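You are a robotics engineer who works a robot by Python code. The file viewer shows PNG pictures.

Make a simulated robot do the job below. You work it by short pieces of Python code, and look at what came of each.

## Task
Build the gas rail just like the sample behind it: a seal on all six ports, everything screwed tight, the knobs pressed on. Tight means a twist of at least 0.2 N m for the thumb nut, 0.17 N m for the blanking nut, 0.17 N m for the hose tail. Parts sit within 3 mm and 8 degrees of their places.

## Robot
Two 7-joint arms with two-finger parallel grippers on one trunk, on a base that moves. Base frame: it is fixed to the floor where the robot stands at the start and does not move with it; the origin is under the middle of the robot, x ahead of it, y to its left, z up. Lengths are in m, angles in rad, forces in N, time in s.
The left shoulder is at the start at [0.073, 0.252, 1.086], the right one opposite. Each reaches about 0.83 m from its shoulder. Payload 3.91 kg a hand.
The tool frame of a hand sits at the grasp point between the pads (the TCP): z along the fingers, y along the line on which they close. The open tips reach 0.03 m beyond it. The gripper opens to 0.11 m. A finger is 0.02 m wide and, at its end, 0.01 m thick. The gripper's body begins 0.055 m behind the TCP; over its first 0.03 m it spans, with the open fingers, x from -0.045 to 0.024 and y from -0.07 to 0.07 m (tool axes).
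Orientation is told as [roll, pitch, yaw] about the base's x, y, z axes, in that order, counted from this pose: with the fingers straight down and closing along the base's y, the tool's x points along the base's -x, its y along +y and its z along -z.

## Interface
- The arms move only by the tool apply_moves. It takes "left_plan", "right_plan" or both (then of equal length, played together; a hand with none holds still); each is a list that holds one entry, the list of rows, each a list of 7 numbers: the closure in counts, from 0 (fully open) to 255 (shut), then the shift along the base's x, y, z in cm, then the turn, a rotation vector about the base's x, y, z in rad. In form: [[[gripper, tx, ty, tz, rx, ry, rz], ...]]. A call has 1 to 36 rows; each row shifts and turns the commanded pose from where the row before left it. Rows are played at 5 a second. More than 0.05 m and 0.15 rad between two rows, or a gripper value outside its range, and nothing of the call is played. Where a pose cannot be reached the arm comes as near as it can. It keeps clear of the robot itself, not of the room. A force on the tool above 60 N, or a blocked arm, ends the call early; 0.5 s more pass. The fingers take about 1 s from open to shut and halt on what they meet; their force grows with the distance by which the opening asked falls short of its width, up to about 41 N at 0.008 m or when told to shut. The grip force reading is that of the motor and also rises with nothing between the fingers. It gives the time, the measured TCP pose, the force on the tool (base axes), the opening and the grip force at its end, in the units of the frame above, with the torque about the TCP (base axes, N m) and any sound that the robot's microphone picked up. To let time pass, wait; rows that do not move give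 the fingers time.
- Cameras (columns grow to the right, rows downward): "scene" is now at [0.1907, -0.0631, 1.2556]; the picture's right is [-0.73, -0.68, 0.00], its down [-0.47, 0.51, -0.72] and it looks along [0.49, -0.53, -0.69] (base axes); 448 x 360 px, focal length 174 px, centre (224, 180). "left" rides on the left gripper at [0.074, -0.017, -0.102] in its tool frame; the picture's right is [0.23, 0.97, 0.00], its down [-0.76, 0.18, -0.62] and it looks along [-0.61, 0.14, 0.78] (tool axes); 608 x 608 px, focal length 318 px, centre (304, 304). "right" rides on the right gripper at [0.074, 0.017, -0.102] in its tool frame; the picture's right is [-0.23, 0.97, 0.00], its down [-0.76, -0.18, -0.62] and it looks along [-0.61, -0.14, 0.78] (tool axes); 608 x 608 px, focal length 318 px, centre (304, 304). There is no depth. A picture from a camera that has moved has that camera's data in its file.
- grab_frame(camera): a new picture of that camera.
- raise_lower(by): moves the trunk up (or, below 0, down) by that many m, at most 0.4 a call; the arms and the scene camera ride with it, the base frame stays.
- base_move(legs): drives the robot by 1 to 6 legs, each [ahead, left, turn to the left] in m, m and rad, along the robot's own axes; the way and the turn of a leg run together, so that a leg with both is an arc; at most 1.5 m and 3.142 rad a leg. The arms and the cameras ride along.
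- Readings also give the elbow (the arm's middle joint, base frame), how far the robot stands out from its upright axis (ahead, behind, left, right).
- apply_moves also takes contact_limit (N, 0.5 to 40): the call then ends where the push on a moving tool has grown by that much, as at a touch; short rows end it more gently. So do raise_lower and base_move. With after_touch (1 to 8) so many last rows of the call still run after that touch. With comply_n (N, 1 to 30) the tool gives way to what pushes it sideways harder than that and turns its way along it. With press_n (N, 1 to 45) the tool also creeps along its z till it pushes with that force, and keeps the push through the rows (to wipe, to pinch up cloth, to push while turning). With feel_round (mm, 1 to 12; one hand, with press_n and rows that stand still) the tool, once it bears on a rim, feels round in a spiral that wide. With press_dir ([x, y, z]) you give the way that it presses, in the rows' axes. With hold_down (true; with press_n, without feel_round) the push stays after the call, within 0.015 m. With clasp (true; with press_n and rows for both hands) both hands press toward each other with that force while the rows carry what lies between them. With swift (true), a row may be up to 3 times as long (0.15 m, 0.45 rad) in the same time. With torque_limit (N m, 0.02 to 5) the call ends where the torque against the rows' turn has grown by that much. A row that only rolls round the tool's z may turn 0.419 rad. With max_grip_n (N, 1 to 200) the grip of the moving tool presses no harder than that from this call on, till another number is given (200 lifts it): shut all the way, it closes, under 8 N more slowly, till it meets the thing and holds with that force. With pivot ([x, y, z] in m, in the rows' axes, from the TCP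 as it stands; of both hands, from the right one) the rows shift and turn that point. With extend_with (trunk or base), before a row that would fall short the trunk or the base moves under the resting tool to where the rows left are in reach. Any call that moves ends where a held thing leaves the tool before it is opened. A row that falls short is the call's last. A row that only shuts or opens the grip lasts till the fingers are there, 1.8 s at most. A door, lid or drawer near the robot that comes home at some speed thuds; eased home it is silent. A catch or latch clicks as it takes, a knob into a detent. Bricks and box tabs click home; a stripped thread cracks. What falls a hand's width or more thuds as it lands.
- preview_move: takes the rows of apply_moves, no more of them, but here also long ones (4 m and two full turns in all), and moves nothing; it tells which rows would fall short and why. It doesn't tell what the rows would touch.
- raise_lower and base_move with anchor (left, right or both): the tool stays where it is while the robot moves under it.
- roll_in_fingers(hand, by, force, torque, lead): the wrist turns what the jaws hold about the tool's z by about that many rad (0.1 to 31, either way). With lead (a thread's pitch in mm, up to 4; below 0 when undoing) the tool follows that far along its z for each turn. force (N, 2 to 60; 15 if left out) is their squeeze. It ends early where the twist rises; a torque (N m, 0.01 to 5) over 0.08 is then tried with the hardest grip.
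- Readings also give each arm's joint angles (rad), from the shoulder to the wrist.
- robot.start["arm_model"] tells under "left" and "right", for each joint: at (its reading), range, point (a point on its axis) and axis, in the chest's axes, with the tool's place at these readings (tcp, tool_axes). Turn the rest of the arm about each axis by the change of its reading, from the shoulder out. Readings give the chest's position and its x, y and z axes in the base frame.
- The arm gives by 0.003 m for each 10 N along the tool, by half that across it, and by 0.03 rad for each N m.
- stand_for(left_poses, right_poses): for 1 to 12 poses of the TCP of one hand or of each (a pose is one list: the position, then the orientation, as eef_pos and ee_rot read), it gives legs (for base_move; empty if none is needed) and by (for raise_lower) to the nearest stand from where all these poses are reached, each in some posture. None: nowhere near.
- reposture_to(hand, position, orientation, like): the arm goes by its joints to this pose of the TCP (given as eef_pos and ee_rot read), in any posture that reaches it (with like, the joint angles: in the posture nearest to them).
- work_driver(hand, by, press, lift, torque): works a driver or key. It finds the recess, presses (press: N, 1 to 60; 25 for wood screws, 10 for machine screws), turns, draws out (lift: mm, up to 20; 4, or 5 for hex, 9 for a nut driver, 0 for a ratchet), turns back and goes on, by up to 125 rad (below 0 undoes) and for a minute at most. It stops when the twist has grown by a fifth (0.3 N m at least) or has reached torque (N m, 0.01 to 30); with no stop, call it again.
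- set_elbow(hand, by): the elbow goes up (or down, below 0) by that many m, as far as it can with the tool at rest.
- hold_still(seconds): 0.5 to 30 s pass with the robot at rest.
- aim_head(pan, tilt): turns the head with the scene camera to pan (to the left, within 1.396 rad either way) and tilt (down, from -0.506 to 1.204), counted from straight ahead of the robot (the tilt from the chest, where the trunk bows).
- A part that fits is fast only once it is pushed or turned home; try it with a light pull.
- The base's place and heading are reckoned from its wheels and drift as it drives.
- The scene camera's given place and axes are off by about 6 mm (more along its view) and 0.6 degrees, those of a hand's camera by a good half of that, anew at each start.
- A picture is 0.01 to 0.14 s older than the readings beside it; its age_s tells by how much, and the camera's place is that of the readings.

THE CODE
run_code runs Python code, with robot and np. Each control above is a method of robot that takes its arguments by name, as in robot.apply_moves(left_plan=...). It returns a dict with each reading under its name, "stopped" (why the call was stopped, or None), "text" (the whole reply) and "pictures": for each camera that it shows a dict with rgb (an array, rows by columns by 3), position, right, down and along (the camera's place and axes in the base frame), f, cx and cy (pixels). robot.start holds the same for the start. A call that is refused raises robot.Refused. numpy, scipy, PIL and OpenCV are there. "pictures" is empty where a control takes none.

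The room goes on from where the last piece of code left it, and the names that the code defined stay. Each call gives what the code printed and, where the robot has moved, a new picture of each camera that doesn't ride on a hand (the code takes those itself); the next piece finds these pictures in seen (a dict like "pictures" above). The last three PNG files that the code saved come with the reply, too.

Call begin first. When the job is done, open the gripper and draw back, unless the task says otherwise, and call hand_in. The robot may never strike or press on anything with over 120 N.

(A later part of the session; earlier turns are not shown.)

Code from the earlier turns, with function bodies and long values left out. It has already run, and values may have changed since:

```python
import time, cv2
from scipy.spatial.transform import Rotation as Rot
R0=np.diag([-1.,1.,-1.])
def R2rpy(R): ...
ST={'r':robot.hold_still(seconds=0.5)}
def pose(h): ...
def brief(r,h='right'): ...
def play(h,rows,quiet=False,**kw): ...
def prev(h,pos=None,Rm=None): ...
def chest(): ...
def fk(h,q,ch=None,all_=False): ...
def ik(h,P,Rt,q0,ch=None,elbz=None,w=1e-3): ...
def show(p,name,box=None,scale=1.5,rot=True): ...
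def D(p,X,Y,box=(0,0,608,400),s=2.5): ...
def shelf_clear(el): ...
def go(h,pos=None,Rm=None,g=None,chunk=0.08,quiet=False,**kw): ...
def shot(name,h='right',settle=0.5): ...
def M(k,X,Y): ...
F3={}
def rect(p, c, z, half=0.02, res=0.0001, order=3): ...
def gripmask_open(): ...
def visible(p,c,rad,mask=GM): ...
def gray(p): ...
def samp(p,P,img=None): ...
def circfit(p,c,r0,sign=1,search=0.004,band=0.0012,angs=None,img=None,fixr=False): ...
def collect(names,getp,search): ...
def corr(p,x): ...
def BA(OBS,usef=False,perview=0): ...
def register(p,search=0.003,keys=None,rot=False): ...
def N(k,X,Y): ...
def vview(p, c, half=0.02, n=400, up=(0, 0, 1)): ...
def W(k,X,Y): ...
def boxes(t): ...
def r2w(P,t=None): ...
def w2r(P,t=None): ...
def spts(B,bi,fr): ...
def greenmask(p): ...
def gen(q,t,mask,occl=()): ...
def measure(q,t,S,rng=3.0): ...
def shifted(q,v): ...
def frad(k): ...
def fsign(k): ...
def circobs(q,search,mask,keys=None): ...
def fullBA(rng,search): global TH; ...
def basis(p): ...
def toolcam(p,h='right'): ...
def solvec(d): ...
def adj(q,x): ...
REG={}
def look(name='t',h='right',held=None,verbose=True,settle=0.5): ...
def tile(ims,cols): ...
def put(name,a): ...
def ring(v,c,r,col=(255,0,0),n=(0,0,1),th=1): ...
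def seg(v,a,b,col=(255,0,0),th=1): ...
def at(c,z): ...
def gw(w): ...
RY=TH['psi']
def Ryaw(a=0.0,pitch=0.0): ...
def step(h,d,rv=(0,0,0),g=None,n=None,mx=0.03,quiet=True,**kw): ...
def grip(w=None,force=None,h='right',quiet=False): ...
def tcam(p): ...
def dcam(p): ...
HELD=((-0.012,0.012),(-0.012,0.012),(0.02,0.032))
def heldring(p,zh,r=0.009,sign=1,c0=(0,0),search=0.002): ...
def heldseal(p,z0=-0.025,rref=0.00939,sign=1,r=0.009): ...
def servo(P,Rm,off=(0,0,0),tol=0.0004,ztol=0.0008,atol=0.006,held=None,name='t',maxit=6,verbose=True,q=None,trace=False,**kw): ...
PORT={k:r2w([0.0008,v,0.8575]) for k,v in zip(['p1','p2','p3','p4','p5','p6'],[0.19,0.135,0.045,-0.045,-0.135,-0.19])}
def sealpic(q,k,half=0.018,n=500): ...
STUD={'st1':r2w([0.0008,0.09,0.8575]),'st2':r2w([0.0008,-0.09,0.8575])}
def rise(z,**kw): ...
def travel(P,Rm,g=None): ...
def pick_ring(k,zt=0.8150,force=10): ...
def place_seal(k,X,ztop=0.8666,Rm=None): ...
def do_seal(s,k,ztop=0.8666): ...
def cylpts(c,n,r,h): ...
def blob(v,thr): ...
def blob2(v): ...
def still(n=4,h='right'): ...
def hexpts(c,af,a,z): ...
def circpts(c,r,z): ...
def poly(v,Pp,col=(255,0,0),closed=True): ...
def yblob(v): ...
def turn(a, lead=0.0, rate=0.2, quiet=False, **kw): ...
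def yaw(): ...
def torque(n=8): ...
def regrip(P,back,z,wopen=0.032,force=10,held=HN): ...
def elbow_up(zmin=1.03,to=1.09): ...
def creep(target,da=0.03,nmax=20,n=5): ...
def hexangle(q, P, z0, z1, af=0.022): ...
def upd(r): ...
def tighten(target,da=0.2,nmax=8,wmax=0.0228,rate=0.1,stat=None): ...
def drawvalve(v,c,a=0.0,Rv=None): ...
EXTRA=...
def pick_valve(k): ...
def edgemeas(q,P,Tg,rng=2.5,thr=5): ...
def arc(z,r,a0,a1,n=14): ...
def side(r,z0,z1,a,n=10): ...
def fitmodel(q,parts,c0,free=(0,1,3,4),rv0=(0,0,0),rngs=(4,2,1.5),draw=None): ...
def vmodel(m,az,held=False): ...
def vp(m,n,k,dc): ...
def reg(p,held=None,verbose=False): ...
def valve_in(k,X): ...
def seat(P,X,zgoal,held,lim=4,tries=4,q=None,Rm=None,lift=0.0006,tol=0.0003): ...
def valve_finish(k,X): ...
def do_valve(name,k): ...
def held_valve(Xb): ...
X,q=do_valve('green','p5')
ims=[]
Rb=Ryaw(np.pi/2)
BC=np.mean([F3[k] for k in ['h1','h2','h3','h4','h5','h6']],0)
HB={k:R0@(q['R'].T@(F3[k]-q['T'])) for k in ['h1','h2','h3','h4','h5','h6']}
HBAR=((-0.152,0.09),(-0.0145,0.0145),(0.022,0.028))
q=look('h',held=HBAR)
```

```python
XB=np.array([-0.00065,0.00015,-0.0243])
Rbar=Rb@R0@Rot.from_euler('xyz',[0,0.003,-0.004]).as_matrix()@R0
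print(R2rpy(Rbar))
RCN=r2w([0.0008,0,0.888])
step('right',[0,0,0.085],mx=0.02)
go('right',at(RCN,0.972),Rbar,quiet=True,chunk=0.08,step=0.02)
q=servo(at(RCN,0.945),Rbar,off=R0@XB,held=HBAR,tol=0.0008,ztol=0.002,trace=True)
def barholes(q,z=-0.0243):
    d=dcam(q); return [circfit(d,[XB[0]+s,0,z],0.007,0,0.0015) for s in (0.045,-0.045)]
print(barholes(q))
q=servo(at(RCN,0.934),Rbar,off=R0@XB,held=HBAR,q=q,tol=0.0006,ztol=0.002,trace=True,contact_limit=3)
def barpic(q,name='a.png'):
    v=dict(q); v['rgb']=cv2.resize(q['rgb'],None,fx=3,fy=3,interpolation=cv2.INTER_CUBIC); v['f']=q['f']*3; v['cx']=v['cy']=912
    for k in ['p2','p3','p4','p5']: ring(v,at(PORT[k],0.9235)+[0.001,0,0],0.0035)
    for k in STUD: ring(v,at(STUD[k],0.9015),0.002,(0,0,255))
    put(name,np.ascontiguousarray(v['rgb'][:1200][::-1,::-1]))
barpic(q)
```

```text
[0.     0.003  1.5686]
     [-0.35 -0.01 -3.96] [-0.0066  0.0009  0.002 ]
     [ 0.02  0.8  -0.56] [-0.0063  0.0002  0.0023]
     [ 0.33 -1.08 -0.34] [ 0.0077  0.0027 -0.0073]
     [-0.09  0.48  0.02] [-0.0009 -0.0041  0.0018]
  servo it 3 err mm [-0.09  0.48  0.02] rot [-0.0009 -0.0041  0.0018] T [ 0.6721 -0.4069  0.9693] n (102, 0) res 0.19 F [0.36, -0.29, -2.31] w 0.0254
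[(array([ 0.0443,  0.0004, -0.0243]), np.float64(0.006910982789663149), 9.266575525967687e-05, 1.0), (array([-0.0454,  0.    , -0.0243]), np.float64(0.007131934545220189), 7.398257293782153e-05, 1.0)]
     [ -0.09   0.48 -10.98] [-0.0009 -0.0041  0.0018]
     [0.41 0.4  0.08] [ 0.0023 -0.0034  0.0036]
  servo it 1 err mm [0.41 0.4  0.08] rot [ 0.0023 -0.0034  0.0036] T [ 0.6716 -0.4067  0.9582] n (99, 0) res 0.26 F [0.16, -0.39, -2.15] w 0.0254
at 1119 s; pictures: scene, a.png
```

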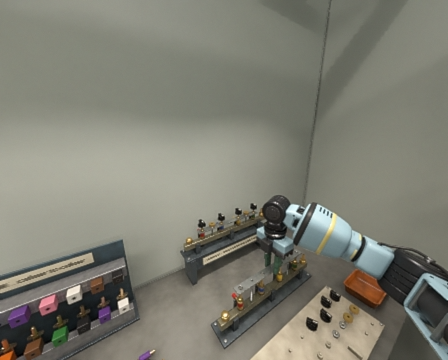

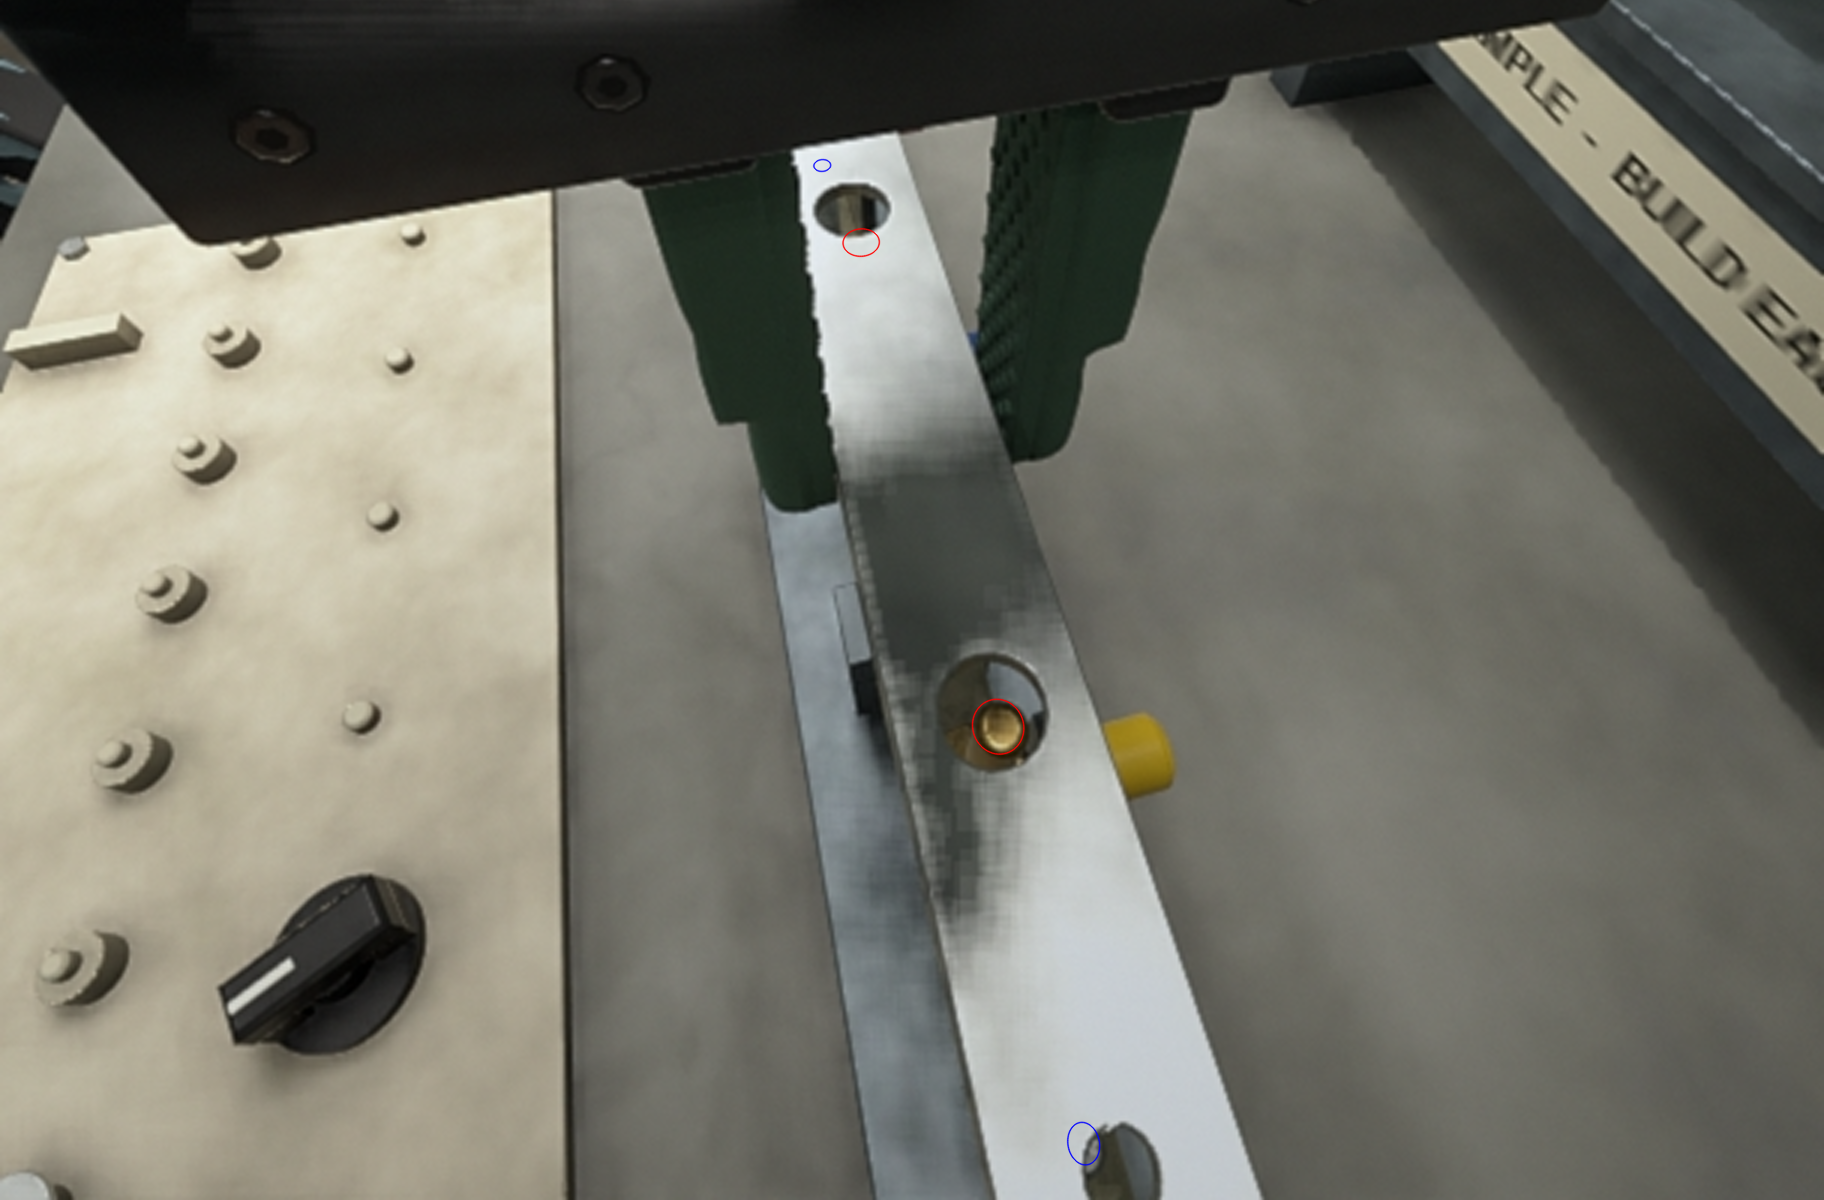

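```python
r=step('right',[0,0,-0.014],n=10,contact_limit=3,quiet=False)
q=servo(at(RCN,0.906),Rbar,off=R0@XB,held=HBAR,tol=0.0004,ztol=0.001,atol=0.005,trace=True,contact_limit=3)
print(still())
def barzoom(q):
    ims=[]
    for c,h in [(at(PORT['p3'],0.91),0.022),(at(PORT['p4'],0.91),0.016),(at(STUD['st2'],0.903),0.010)]:
        v=vview(q,c,h,600,up=(0,1,0))
        for k in ['p3','p4']: ring(v,at(PORT[k],0.9235)+[0.001,0,0],0.0035)
        ring(v,at(STUD['st2'],0.9015),0.002,(0,0,255)); ims.append(v)
    return tile(ims,3)
put('a.png',barzoom(q))
```

```text
t=1121.8 pos=[0.6711, -0.408, 0.9445] rot=[0.003, 0.002, 1.566] F=[-0.4, 0.5, -2.2] M=[-0.01, 0.0, 0.0] w=0.0254 gf=32.1 elb=[0.3828, -0.4885, 1.0771] | right joints allow a turn about the tool's z of: [4.189, -1.745]
     [  0.75   0.17 -13.51] [ 0.001  -0.0038  0.0027]
     [ 0.16  0.65 -0.23] [0.0006 0.0029 0.0024]
     [ 0.15  0.16 -0.51] [0.0006 0.0028 0.0026]
  servo it 2 err mm [ 0.15  0.16 -0.51] rot [0.0006 0.0028 0.0026] T [ 0.6717 -0.4065  0.9308] n (113, 0) res 0.30 F [0.03, 0.15, -2.36] w 0.0254
[-0.03 -0.13 -2.42]
at 1126 s; pictures: scene, a.png
```

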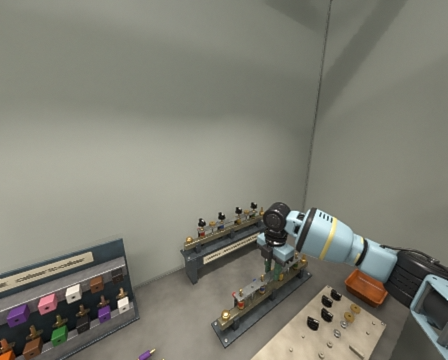

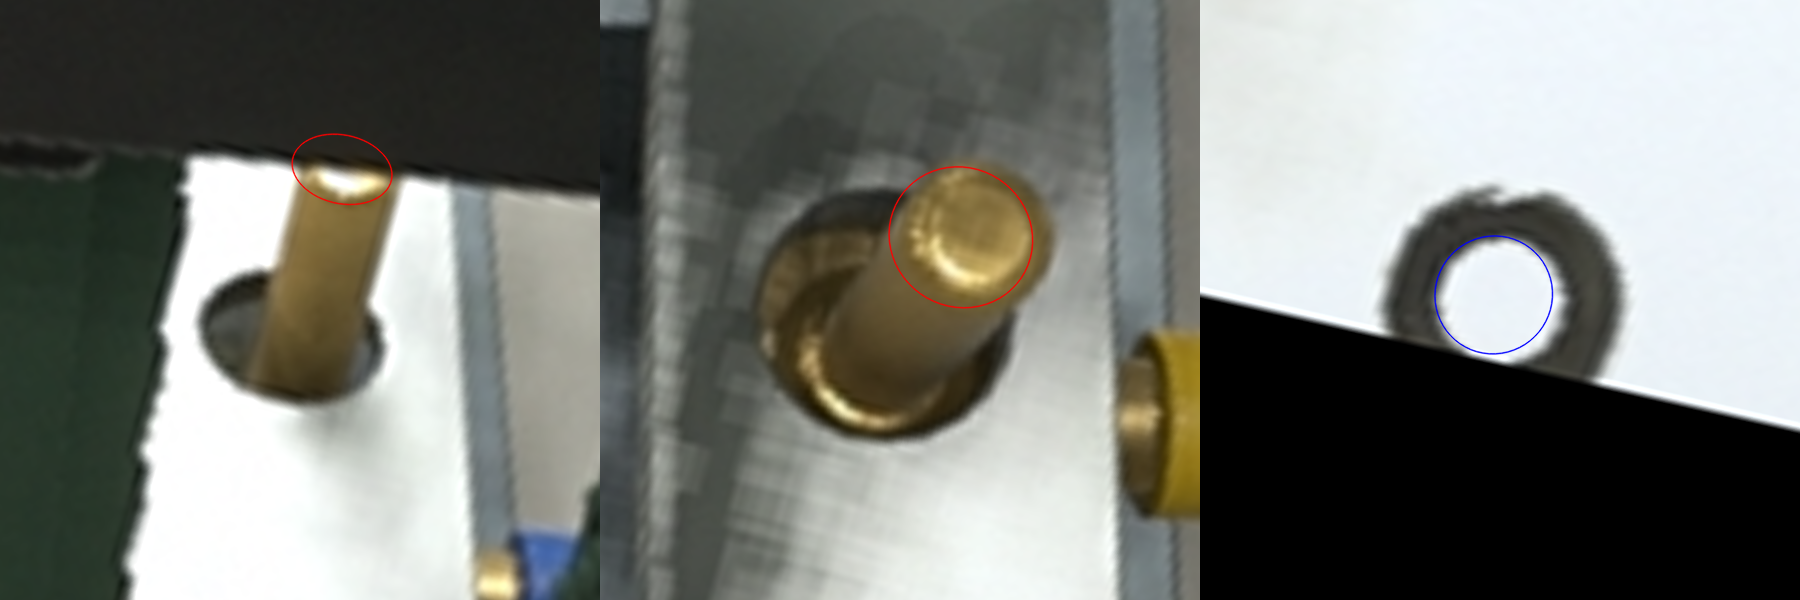

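```python
r=step('right',[0.0004,0,-0.009],n=12,contact_limit=3,quiet=False); print(torque(4))
q=look('t',held=HBAR); print('bar',q['T']+q['R']@R0@XB); a=barzoom(q)
if not r['stopped']:
    r=step('right',[0,0,-0.012],n=16,contact_limit=4,quiet=False); print(torque(4))
    q=look('t',held=HBAR); print('bar',q['T']+q['R']@R0@XB); a=np.vstack([a,barzoom(q)])
put('a.png',a)
```

```text
t=1127.9 pos=[0.6719, -0.4073, 0.9235] rot=[-0.003, 0.002, 1.567] F=[-1.3, 0.2, -1.9] M=[0.02, 0.0, -0.03] w=0.0254 gf=32.3 elb=[0.3791, -0.4893, 1.0699] STOP:stopped in row 9 (right hand): the force on the tool changed by as much as was asked; the commanded pose now lies on the row's line, as far along as the tool got | right joints allow a turn about the tool's z of: [4.189, -1.745] | stopped in row 9 (right hand): the force on the tool changed by as much as was asked; the commanded pose now lies on the row's line, as far along as the tool got
(array([-0.0225,  0.005 ,  0.005 ]), array([ 0.375,  0.125, -2.175]))
  true [ 0.6721 -0.4065  0.9244] rpy [-0.0035  0.003   1.5672] vs read mm [0.1 0.8 0.8] n (113, 0) res 0.30 w 0.0254
bar [ 0.672  -0.4072  0.9001]
at 1130 s; pictures: scene, a.png
```

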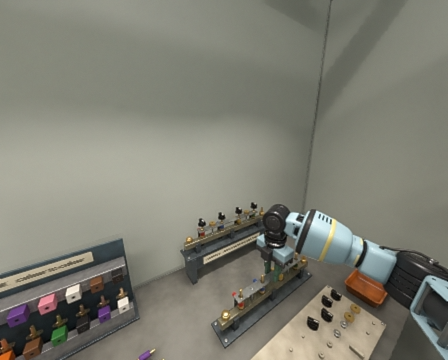

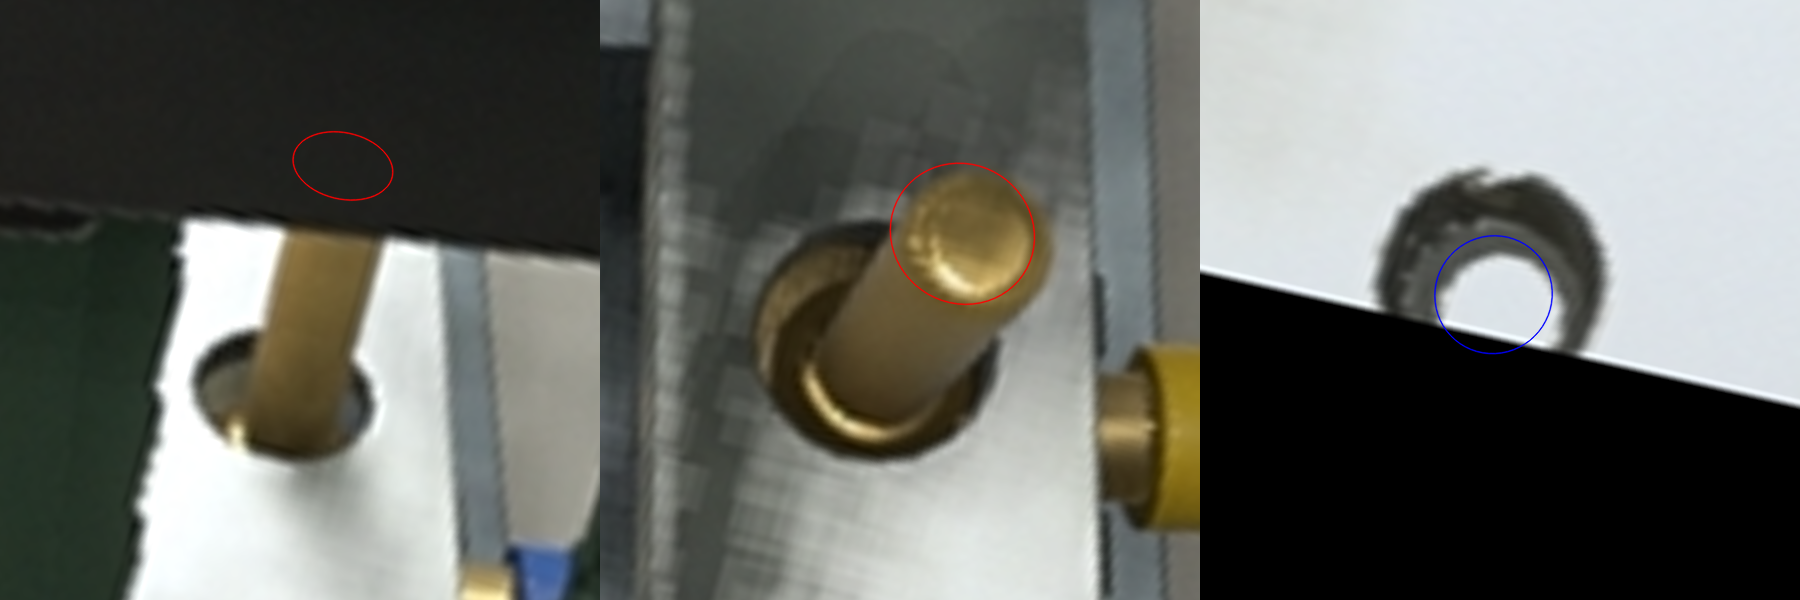

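```python
step('right',[0.0002,-0.001,0.0003]); print(still())
q=look('t',held=HBAR); print('bar',q['T']+q['R']@R0@XB)
def stud_in_hole(q):
    d=dcam(q); c=[XB[0]-0.09,-0.0002,-0.0228]
    v=vview(d,c,0.008,500,up=(1,0,0)); return v
put('a.png',tile([stud_in_hole(q)],1))
```

```text
[-0.2  -0.18 -2.4 ]
  true [ 0.6724 -0.4073  0.9254] rpy [-0.0036  0.0032  1.5671] vs read mm [0.9 1.6 0. ] n (115, 0) res 0.23 w 0.0254
bar [ 0.6724 -0.4081  0.9011]
at 1132 s; pictures: scene, a.png
```

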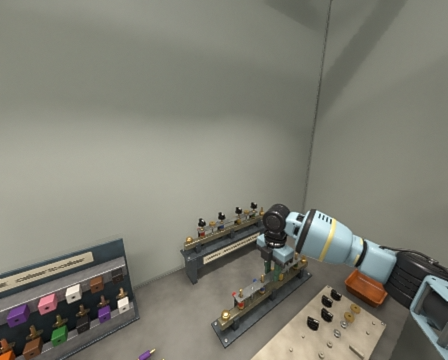

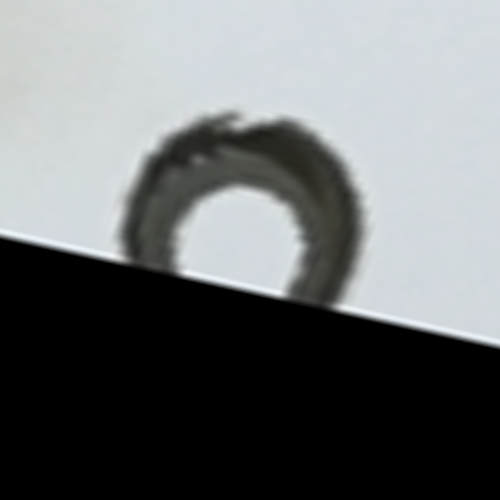

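```python
step('right',[0,-0.0004,0])
for i in range(3):
    r=step('right',[0,0,-0.0055],n=7,contact_limit=4); M,F=torque(4)
    q=look('t',held=HBAR,verbose=False); b=q['T']+q['R']@R0@XB; print('stop',bool(r['stopped']),'F',F,'M',M,'bar',b,q['e'])
    if r['stopped'] or b[2]<0.8885: break
put('a.png',barzoom(q))
```

```text
stop False F [-2.2   -0.05  -2.625] M [0.0375 0.05   0.0275] bar [ 0.6726 -0.4093  0.8952] [0.0011 0.0025 1.567 ]
stop False F [-0.85  -0.025  1.425] M [-0.01    0.06    0.0025] bar [ 0.6723 -0.4082  0.8916] [-0.003   0.0026  1.5677]
stop True F [-0.15 -0.1   0.1 ] M [0.0025 0.03   0.005 ] bar [ 0.6722 -0.4081  0.8915] [-0.0036  0.0026  1.5677]
at 1141 s; pictures: scene, a.png
```

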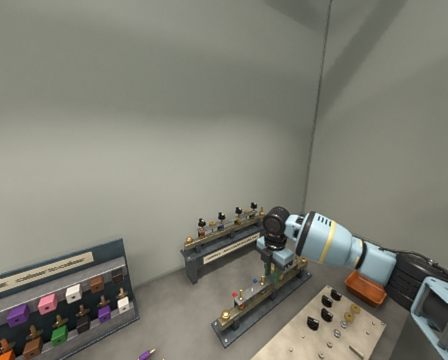

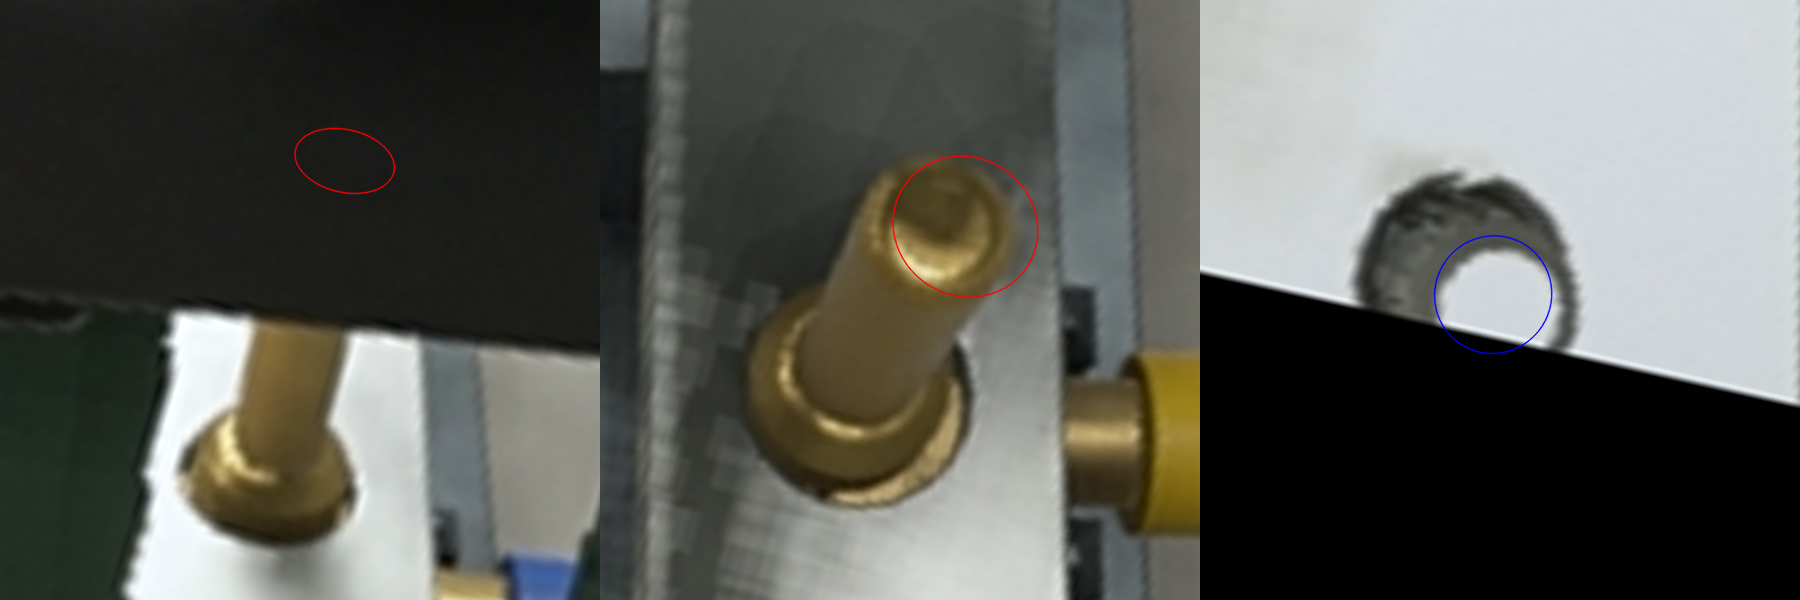

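```python
print(ST['r']['right_eef_pos'])
grip(0.038); q=look('t',held=HBAR); a=barzoom(q)
step('right',[0,0,0.02],mx=0.007); rise(0.975)
go('right',[0.62,-0.42,0.98],Ryaw(0),g=gw(0.11),quiet=True,chunk=0.1)
EXTRA.append((-0.013,0.015,-0.151,0.151,0.886,0.894))
def frontviews(tag,over=True):
    ims=[]
    for i,y in enumerate([-0.49,-0.32]):
        go('right',[0.60,y,0.98],Ryaw(0),g=gw(0.11),quiet=True,chunk=0.1)
        go('right',[0.60,y,0.925],Ryaw(0,-0.7),quiet=True,chunk=0.1); q=look(tag+'%d'%i)
        c=at(STUD['st2' if i==0 else 'st1'],0.89); v=vview(q,c,0.075,1000); 
        if over:
            for z in (0.8867,0.8903): seg(v,r2w([-0.0117,0.15,z]),r2w([-0.0117,-0.15,z]))
        ims.append(v['rgb'][150:800])
        go('right',[0.60,y,0.98],Ryaw(0),quiet=True,chunk=0.1)
    return np.hstack(ims[::-1])
put('b.png',a); put('a.png',frontviews('X'))
```

```text
[0.6718, -0.4085, 0.9157]
t=1142.3 pos=[0.6726, -0.4083, 0.9154] rot=[-0.003, 0.003, 1.566] F=[-0.32, -0.01, 0.09] M=[-0.02, -0.02, 0.0] w=0.0373 gf=0.0 elb=[0.3795, -0.4885, 1.0647] | right joints allow a turn about the tool's z of: [4.363, -1.745]
  true [ 0.673  -0.4063  0.9156] rpy [-0.0017  0.0013  1.5684] vs read mm [0.5 2.1 0.2] n (109, 0) res 0.32 w 0.0373
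  true [ 0.6016 -0.4897  0.9258] rpy [-0.0028 -0.6975  0.0036] vs read mm [ 1.  -0.6 -1.1] n (313, 0) res 0.26 w 0.1102
  true [ 0.5997 -0.3175  0.9255] rpy [ 0.0029 -0.6993  0.0046] vs read mm [-1.1  1.4  0.1] n (348, 0) res 0.23 w 0.1102
at 1161 s; pictures: scene, b.png, a.png
```

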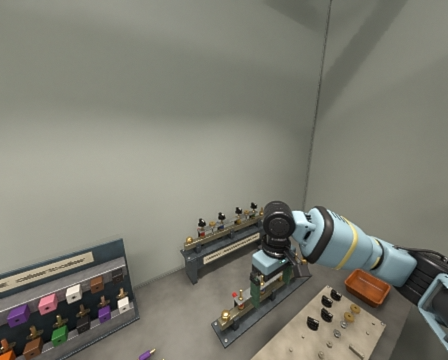

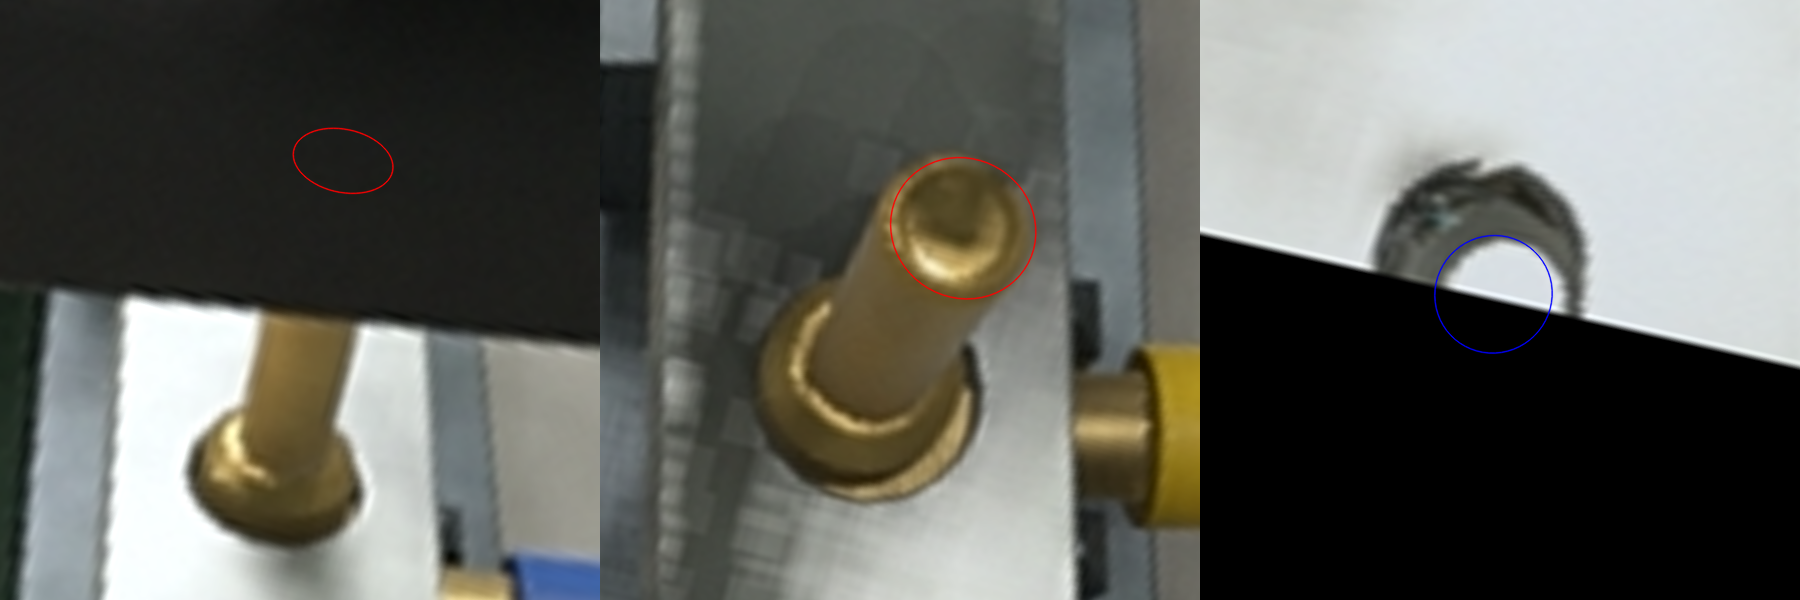

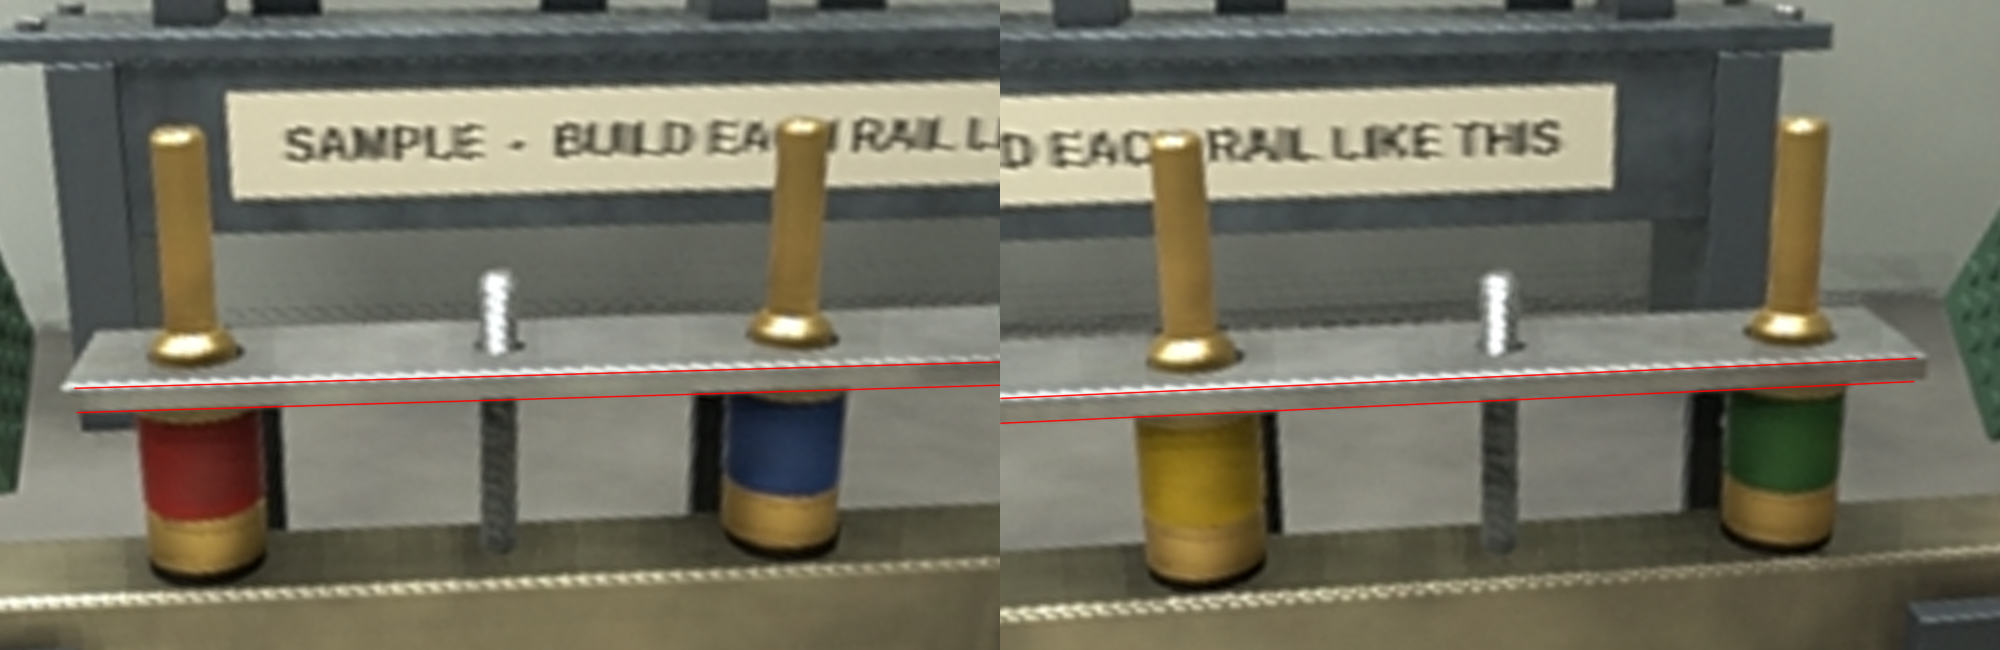

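```python
def heldwasher(p,z0,c0=(0,0)):
    d=dcam(p); f=heldring(p,z0,0.009,0,c0=c0,search=0.003); fi=circfit(d,f[0],0.0032,0,0.0008,band=0.0008)
    return f,fi
def pick_washer(k,yw=0.0):
    c=F3[k]; Rm=Ryaw(yw); travel(c,Rm,gw(0.027))
    step('right',[0,0,0.872-pose('right')[0][2]])
    q=servo(at(c,0.862),Rm,tol=0.001,ztol=0.002)
    f=circfit(q,c,0.009,0,0.002); print('  washer at',f)
    q=servo(at(c,0.8435),Rm,tol=0.0005,ztol=0.0006,q=q,contact_limit=4)
    Xr=R0@(q['R'].T@(c-q['T'])); print('  expected in hand',Xr*1000); f0=heldwasher(q,Xr[2]); print('  before',f0)
    grip(None,10); F3.pop(k)
    step('right',[0,0,0.016],mx=0.005)
    q1=look('h',held=HELD); f1=heldwasher(q1,Xr[2]); print('  after',f1)
    v0=vview(dcam(q),Xr,0.016,600); v1=vview(dcam(q1),Xr,0.016,600); v2=vview(dcam(q1),Xr,0.016,600)
    ring(v2,f1[0][0]+[0,0,0.001],0.009); ring(v2,f1[0][0]+[0,0,0.001],0.0033)
    put('a.png',tile([v0,v1,v2],3)); return Xr,f0,f1
Xr,f0,f1=pick_washer('w1')
```

```text
servo it 1 err mm [-0.7   0.53  0.35] rot [-0.001  -0.0019 -0.0023] T [ 0.4835 -0.4699  0.8616] n (55, 3) res 0.06 F [-0.06, -0.03, 0.2] w 0.0271
  washer at (array([ 0.4827, -0.4696,  0.8175]), np.float64(0.00904441525811723), 9.975208770935523e-05, 1.0)
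  servo it 1 err mm [-0.37  0.08  0.18] rot [-0.0009  0.0005 -0.0019] T [ 0.4831 -0.4694  0.8433] n (47, 3) res 0.08 F [-0.12, 0.01, 0.0] w 0.0271
  expected in hand [ -0.3823   0.0599 -25.7833]
  before ((array([-0.0004,  0.    , -0.0258]), np.float64(0.009150865829888959), 0.00010223834408318918, 1.0), (array([-0.0001,  0.0002, -0.0258]), np.float64(0.0033327181435478504), 0.00016373319814440507, 1.0))
t=1169.3 pos=[0.4821, -0.4694, 0.844] rot=[0.001, -0.001, 0.004] F=[0.08, 0.23, 0.0] M=[-0.01, -0.04, 0.0] w=0.0166 gf=7.9 elb=[0.2236, -0.5287, 1.1935] | right joints allow a turn about the tool's z of: [2.618, -3.316]
  true [ 0.483  -0.4696  0.8599] rpy [ 0.0023 -0.0009  0.0045] vs read mm [0.1 0.4 0.4] n (53, 3) res 0.07 w 0.0166
  after ((array([-0.0007,  0.0001, -0.0258]), np.float64(0.00928716242729431), 0.0001006856666060825, 1.0), (array([-0.0007,  0.0002, -0.0258]), np.float64(0.0032288739997346806), 0.00012613524081254556, 1.0))
at 1171 s; pictures: scene, a.png
```

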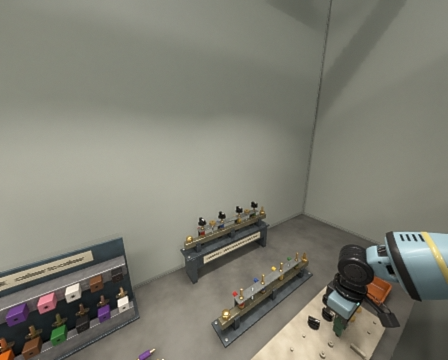

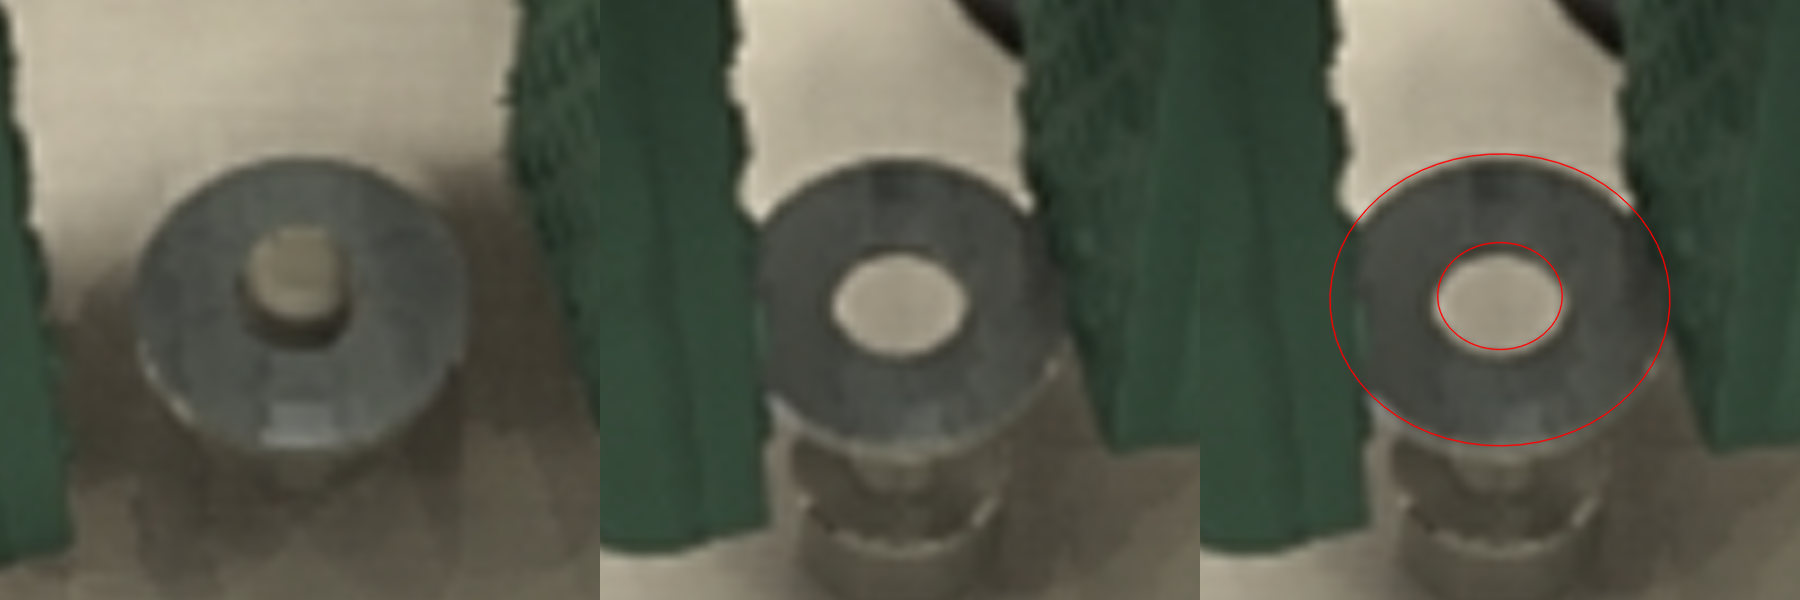

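```python
def place_washer(k,X):
    P=STUD[k]; Rm=Ryaw(0); off=R0@X
    travel(P,Rm)
    q=servo(at(P,0.92),Rm,off=off,held=HELD,tol=0.001,ztol=0.002)
    q=servo(at(P,0.9045),Rm,off=off,held=HELD,q=q,tol=0.0003,contact_limit=2)
    v1=vview(q,at(P,0.9015),0.016,500); ring(v1,at(P,0.9015),0.002)
    r=step('right',[0,0,0.9218-q['T'][2]],n=14,contact_limit=2)
    q=look('t',held=HELD); print('  stop',r['stopped'],ST['r']['right_mean force'],'washer',q['T']+q['R']@off)
    v2=vview(q,at(P,0.9015),0.016,500); ring(v2,at(P,0.9015),0.002)
    put('a.png',tile([v1,v2],2)); return q
X=np.array([-0.0006,0.0001,-0.0258]); q=place_washer('st1',X)
```

```text
servo it 2 err mm [ 0.08  0.33 -0.08] rot [-0.0013  0.0003 -0.0018] T [ 0.6721 -0.3176  0.9459] n (270, 1) res 0.08 F [0.4, -0.06, -0.2] w 0.0166
  servo it 1 err mm [-0.    0.28 -0.45] rot [-0.0014 -0.0003 -0.0021] T [ 0.6722 -0.3175  0.9307] n (255, 1) res 0.09 F [0.29, -0.19, -0.34] w 0.0166
  true [ 0.6719 -0.3175  0.9227] rpy [ 0.0012 -0.0006  0.0034] vs read mm [-0.5  1.5 -0.6] n (252, 1) res 0.08 w 0.0166
  stop None [0.07, 0.12, 0.49] washer [ 0.6713 -0.3174  0.8969]
at 1183 s; pictures: scene, a.png
```

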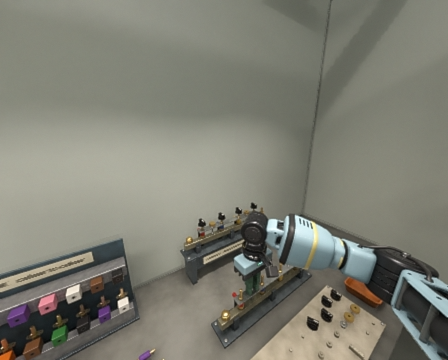

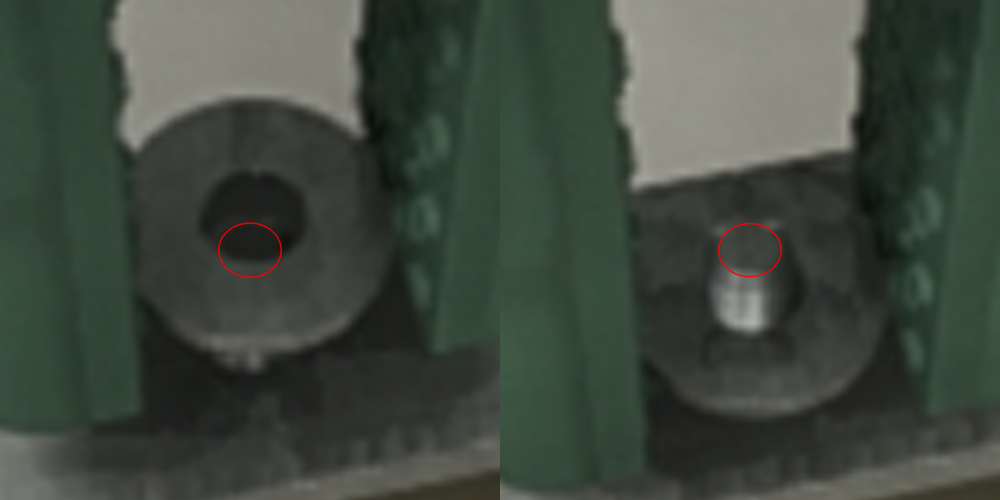

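```python
def washer_finish(k):
    P=STUD[k]; step('right',[0,0,-0.001],contact_limit=2); grip(0.027,quiet=True); step('right',[0,0,0.03],mx=0.01); q=look('t')
    v=vview(q,at(P,0.895),0.016,500); v2=vview(q,at(P,0.895),0.016,500); ring(v,at(P,0.8927),0.009); return [v,v2]
put('b.png',tile(washer_finish('st1'),2))
Xr,f0,f1=pick_washer('w2',np.pi/2)
```

```text
true [ 0.6725 -0.3182  0.9517] rpy [0.0024 0.0003 0.0041] vs read mm [ 0.1  1.2 -0.8] n (276, 1) res 0.09 w 0.0267
  servo it 1 err mm [0.01 0.46 0.16] rot [-0.0023  0.0012 -0.0007] T [ 0.483  -0.5111  0.8618] n (91, 2) res 0.17 F [-0.06, -0.05, 0.11] w 0.0267
  washer at (array([ 0.483 , -0.5106,  0.8176]), np.float64(0.008886707467283999), 4.8398809801404596e-05, 1.0)
  servo it 2 err mm [ 0.03 -0.4  -0.18] rot [-0.002   0.0027 -0.0009] T [ 0.483  -0.5103  0.8437] n (70, 3) res 0.08 F [0.23, 0.06, -0.04] w 0.0267
  expected in hand [ -0.4562   0.0449 -26.1242]
  before ((array([-0.0005,  0.0001, -0.0261]), np.float64(0.008830107599810224), 4.936278281589962e-05, 1.0), (array([-0.0003,  0.0001, -0.0261]), np.float64(0.0034667850865152225), 4.096835088469061e-05, 1.0))
t=1198.4 pos=[0.4823, -0.5114, 0.8429] rot=[-0.003, -0.001, 1.575] F=[-0.05, 0.11, -0.13] M=[-0.02, -0.01, -0.04] w=0.0173 gf=10.1 elb=[0.2107, -0.5291, 1.1837] | right joints allow a turn about the tool's z of: [4.363, -1.571]
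  true [ 0.4831 -0.5117  0.8601] rpy [-0.0008 -0.0015  1.5743] vs read mm [ 0.5 -0.1 -1.7] n (88, 1) res 0.13 w 0.0173
  after ((array([-0.0004,  0.0001, -0.0261]), np.float64(0.008711472147050387), 5.00499800789745e-05, 1.0), (array([-0.0006,  0.    , -0.0261]), np.float64(0.0036181828454402557), 6.911226383737434e-05, 1.0))
at 1200 s; pictures: scene, b.png, a.png
```

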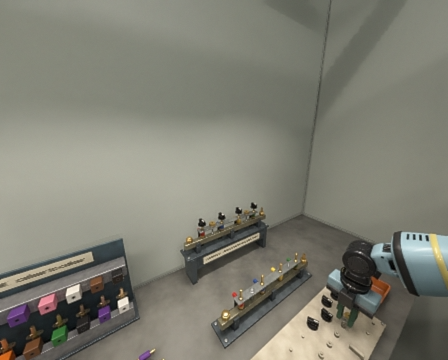

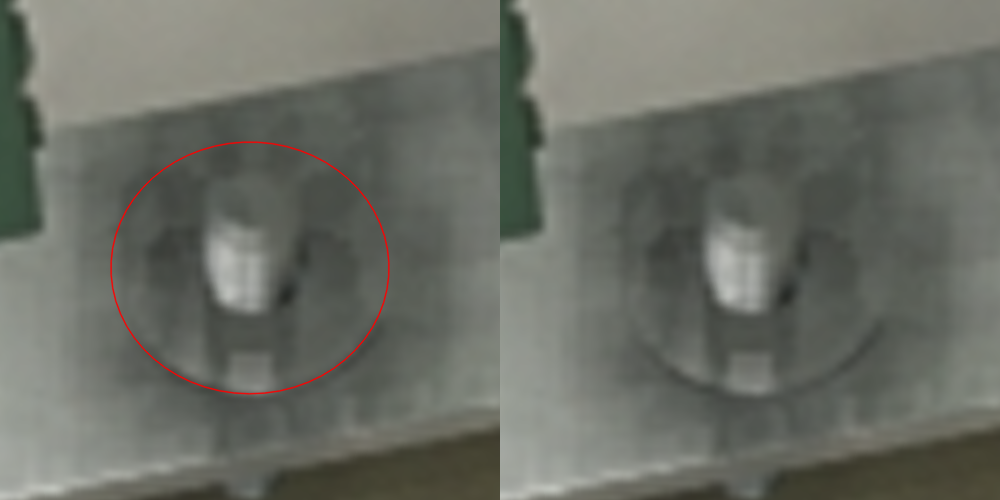

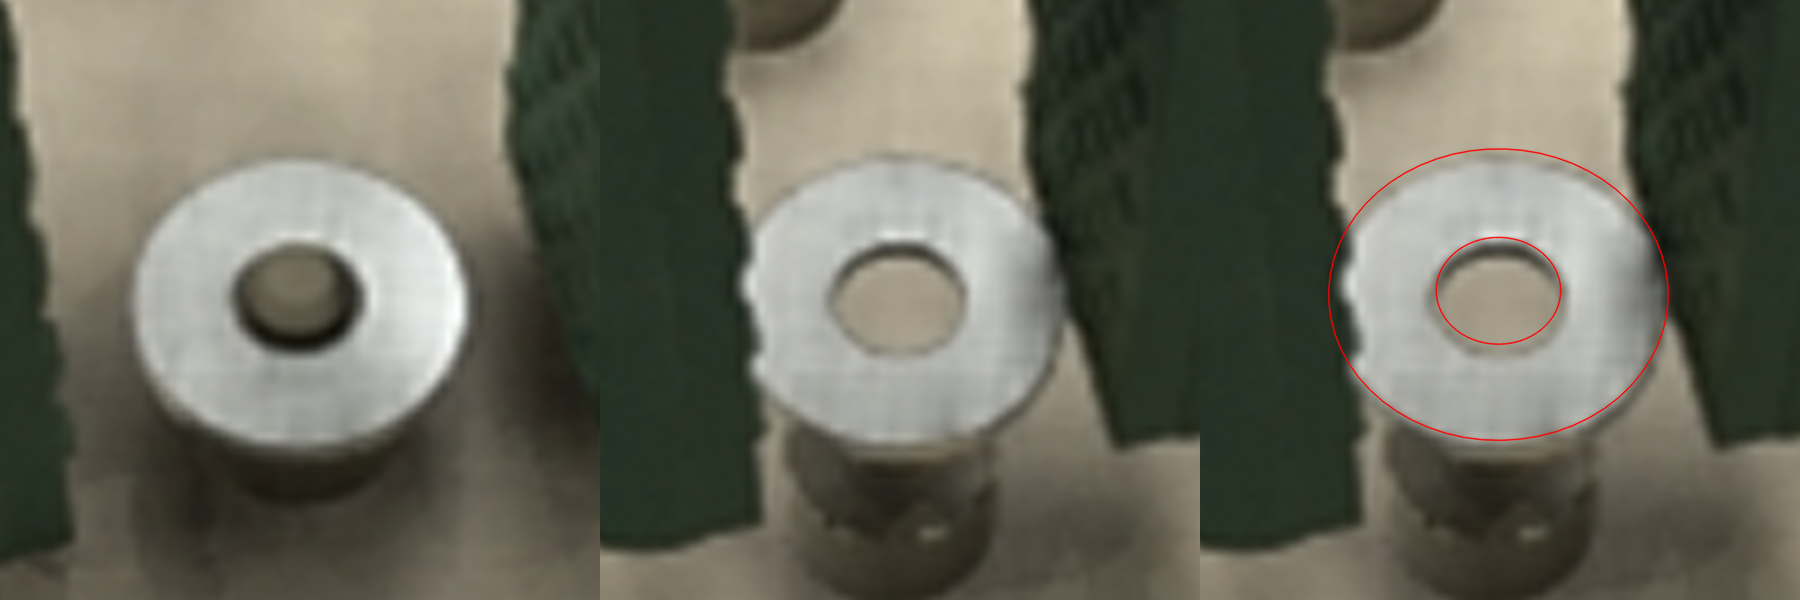

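```python
X=np.array([-0.00055,0.00005,-0.0263]); q=place_washer('st2',X)
```

```text
servo it 1 err mm [-0.54 -0.9  -0.19] rot [-0.0009 -0.0002  0.0042] T [ 0.673  -0.4963  0.9465] n (234, 1) res 0.08 F [-0.13, -0.16, -0.02] w 0.0173
  servo it 6 err mm [-0.29 -0.18  0.54] rot [ 0.0042  0.0083 -0.0046] T [ 0.6726 -0.4969  0.9303] n (227, 2) res 0.10 F [0.02, 0.06, 0.07] w 0.0173
  true [ 0.6732 -0.4969  0.9283] rpy [-0.0058 -0.0061  0.0069] vs read mm [ 1.3  0.4 -0.7] n (228, 1) res 0.13 w 0.0173
  stop stopped in row 6 (right hand): the force on the tool changed by as much as was asked; the commanded pose now lies on the row's line, as far along as the tool got [0.28, -0.27, 0.36] washer [ 0.6729 -0.497   0.902 ]
at 1217 s; pictures: scene, a.png
```

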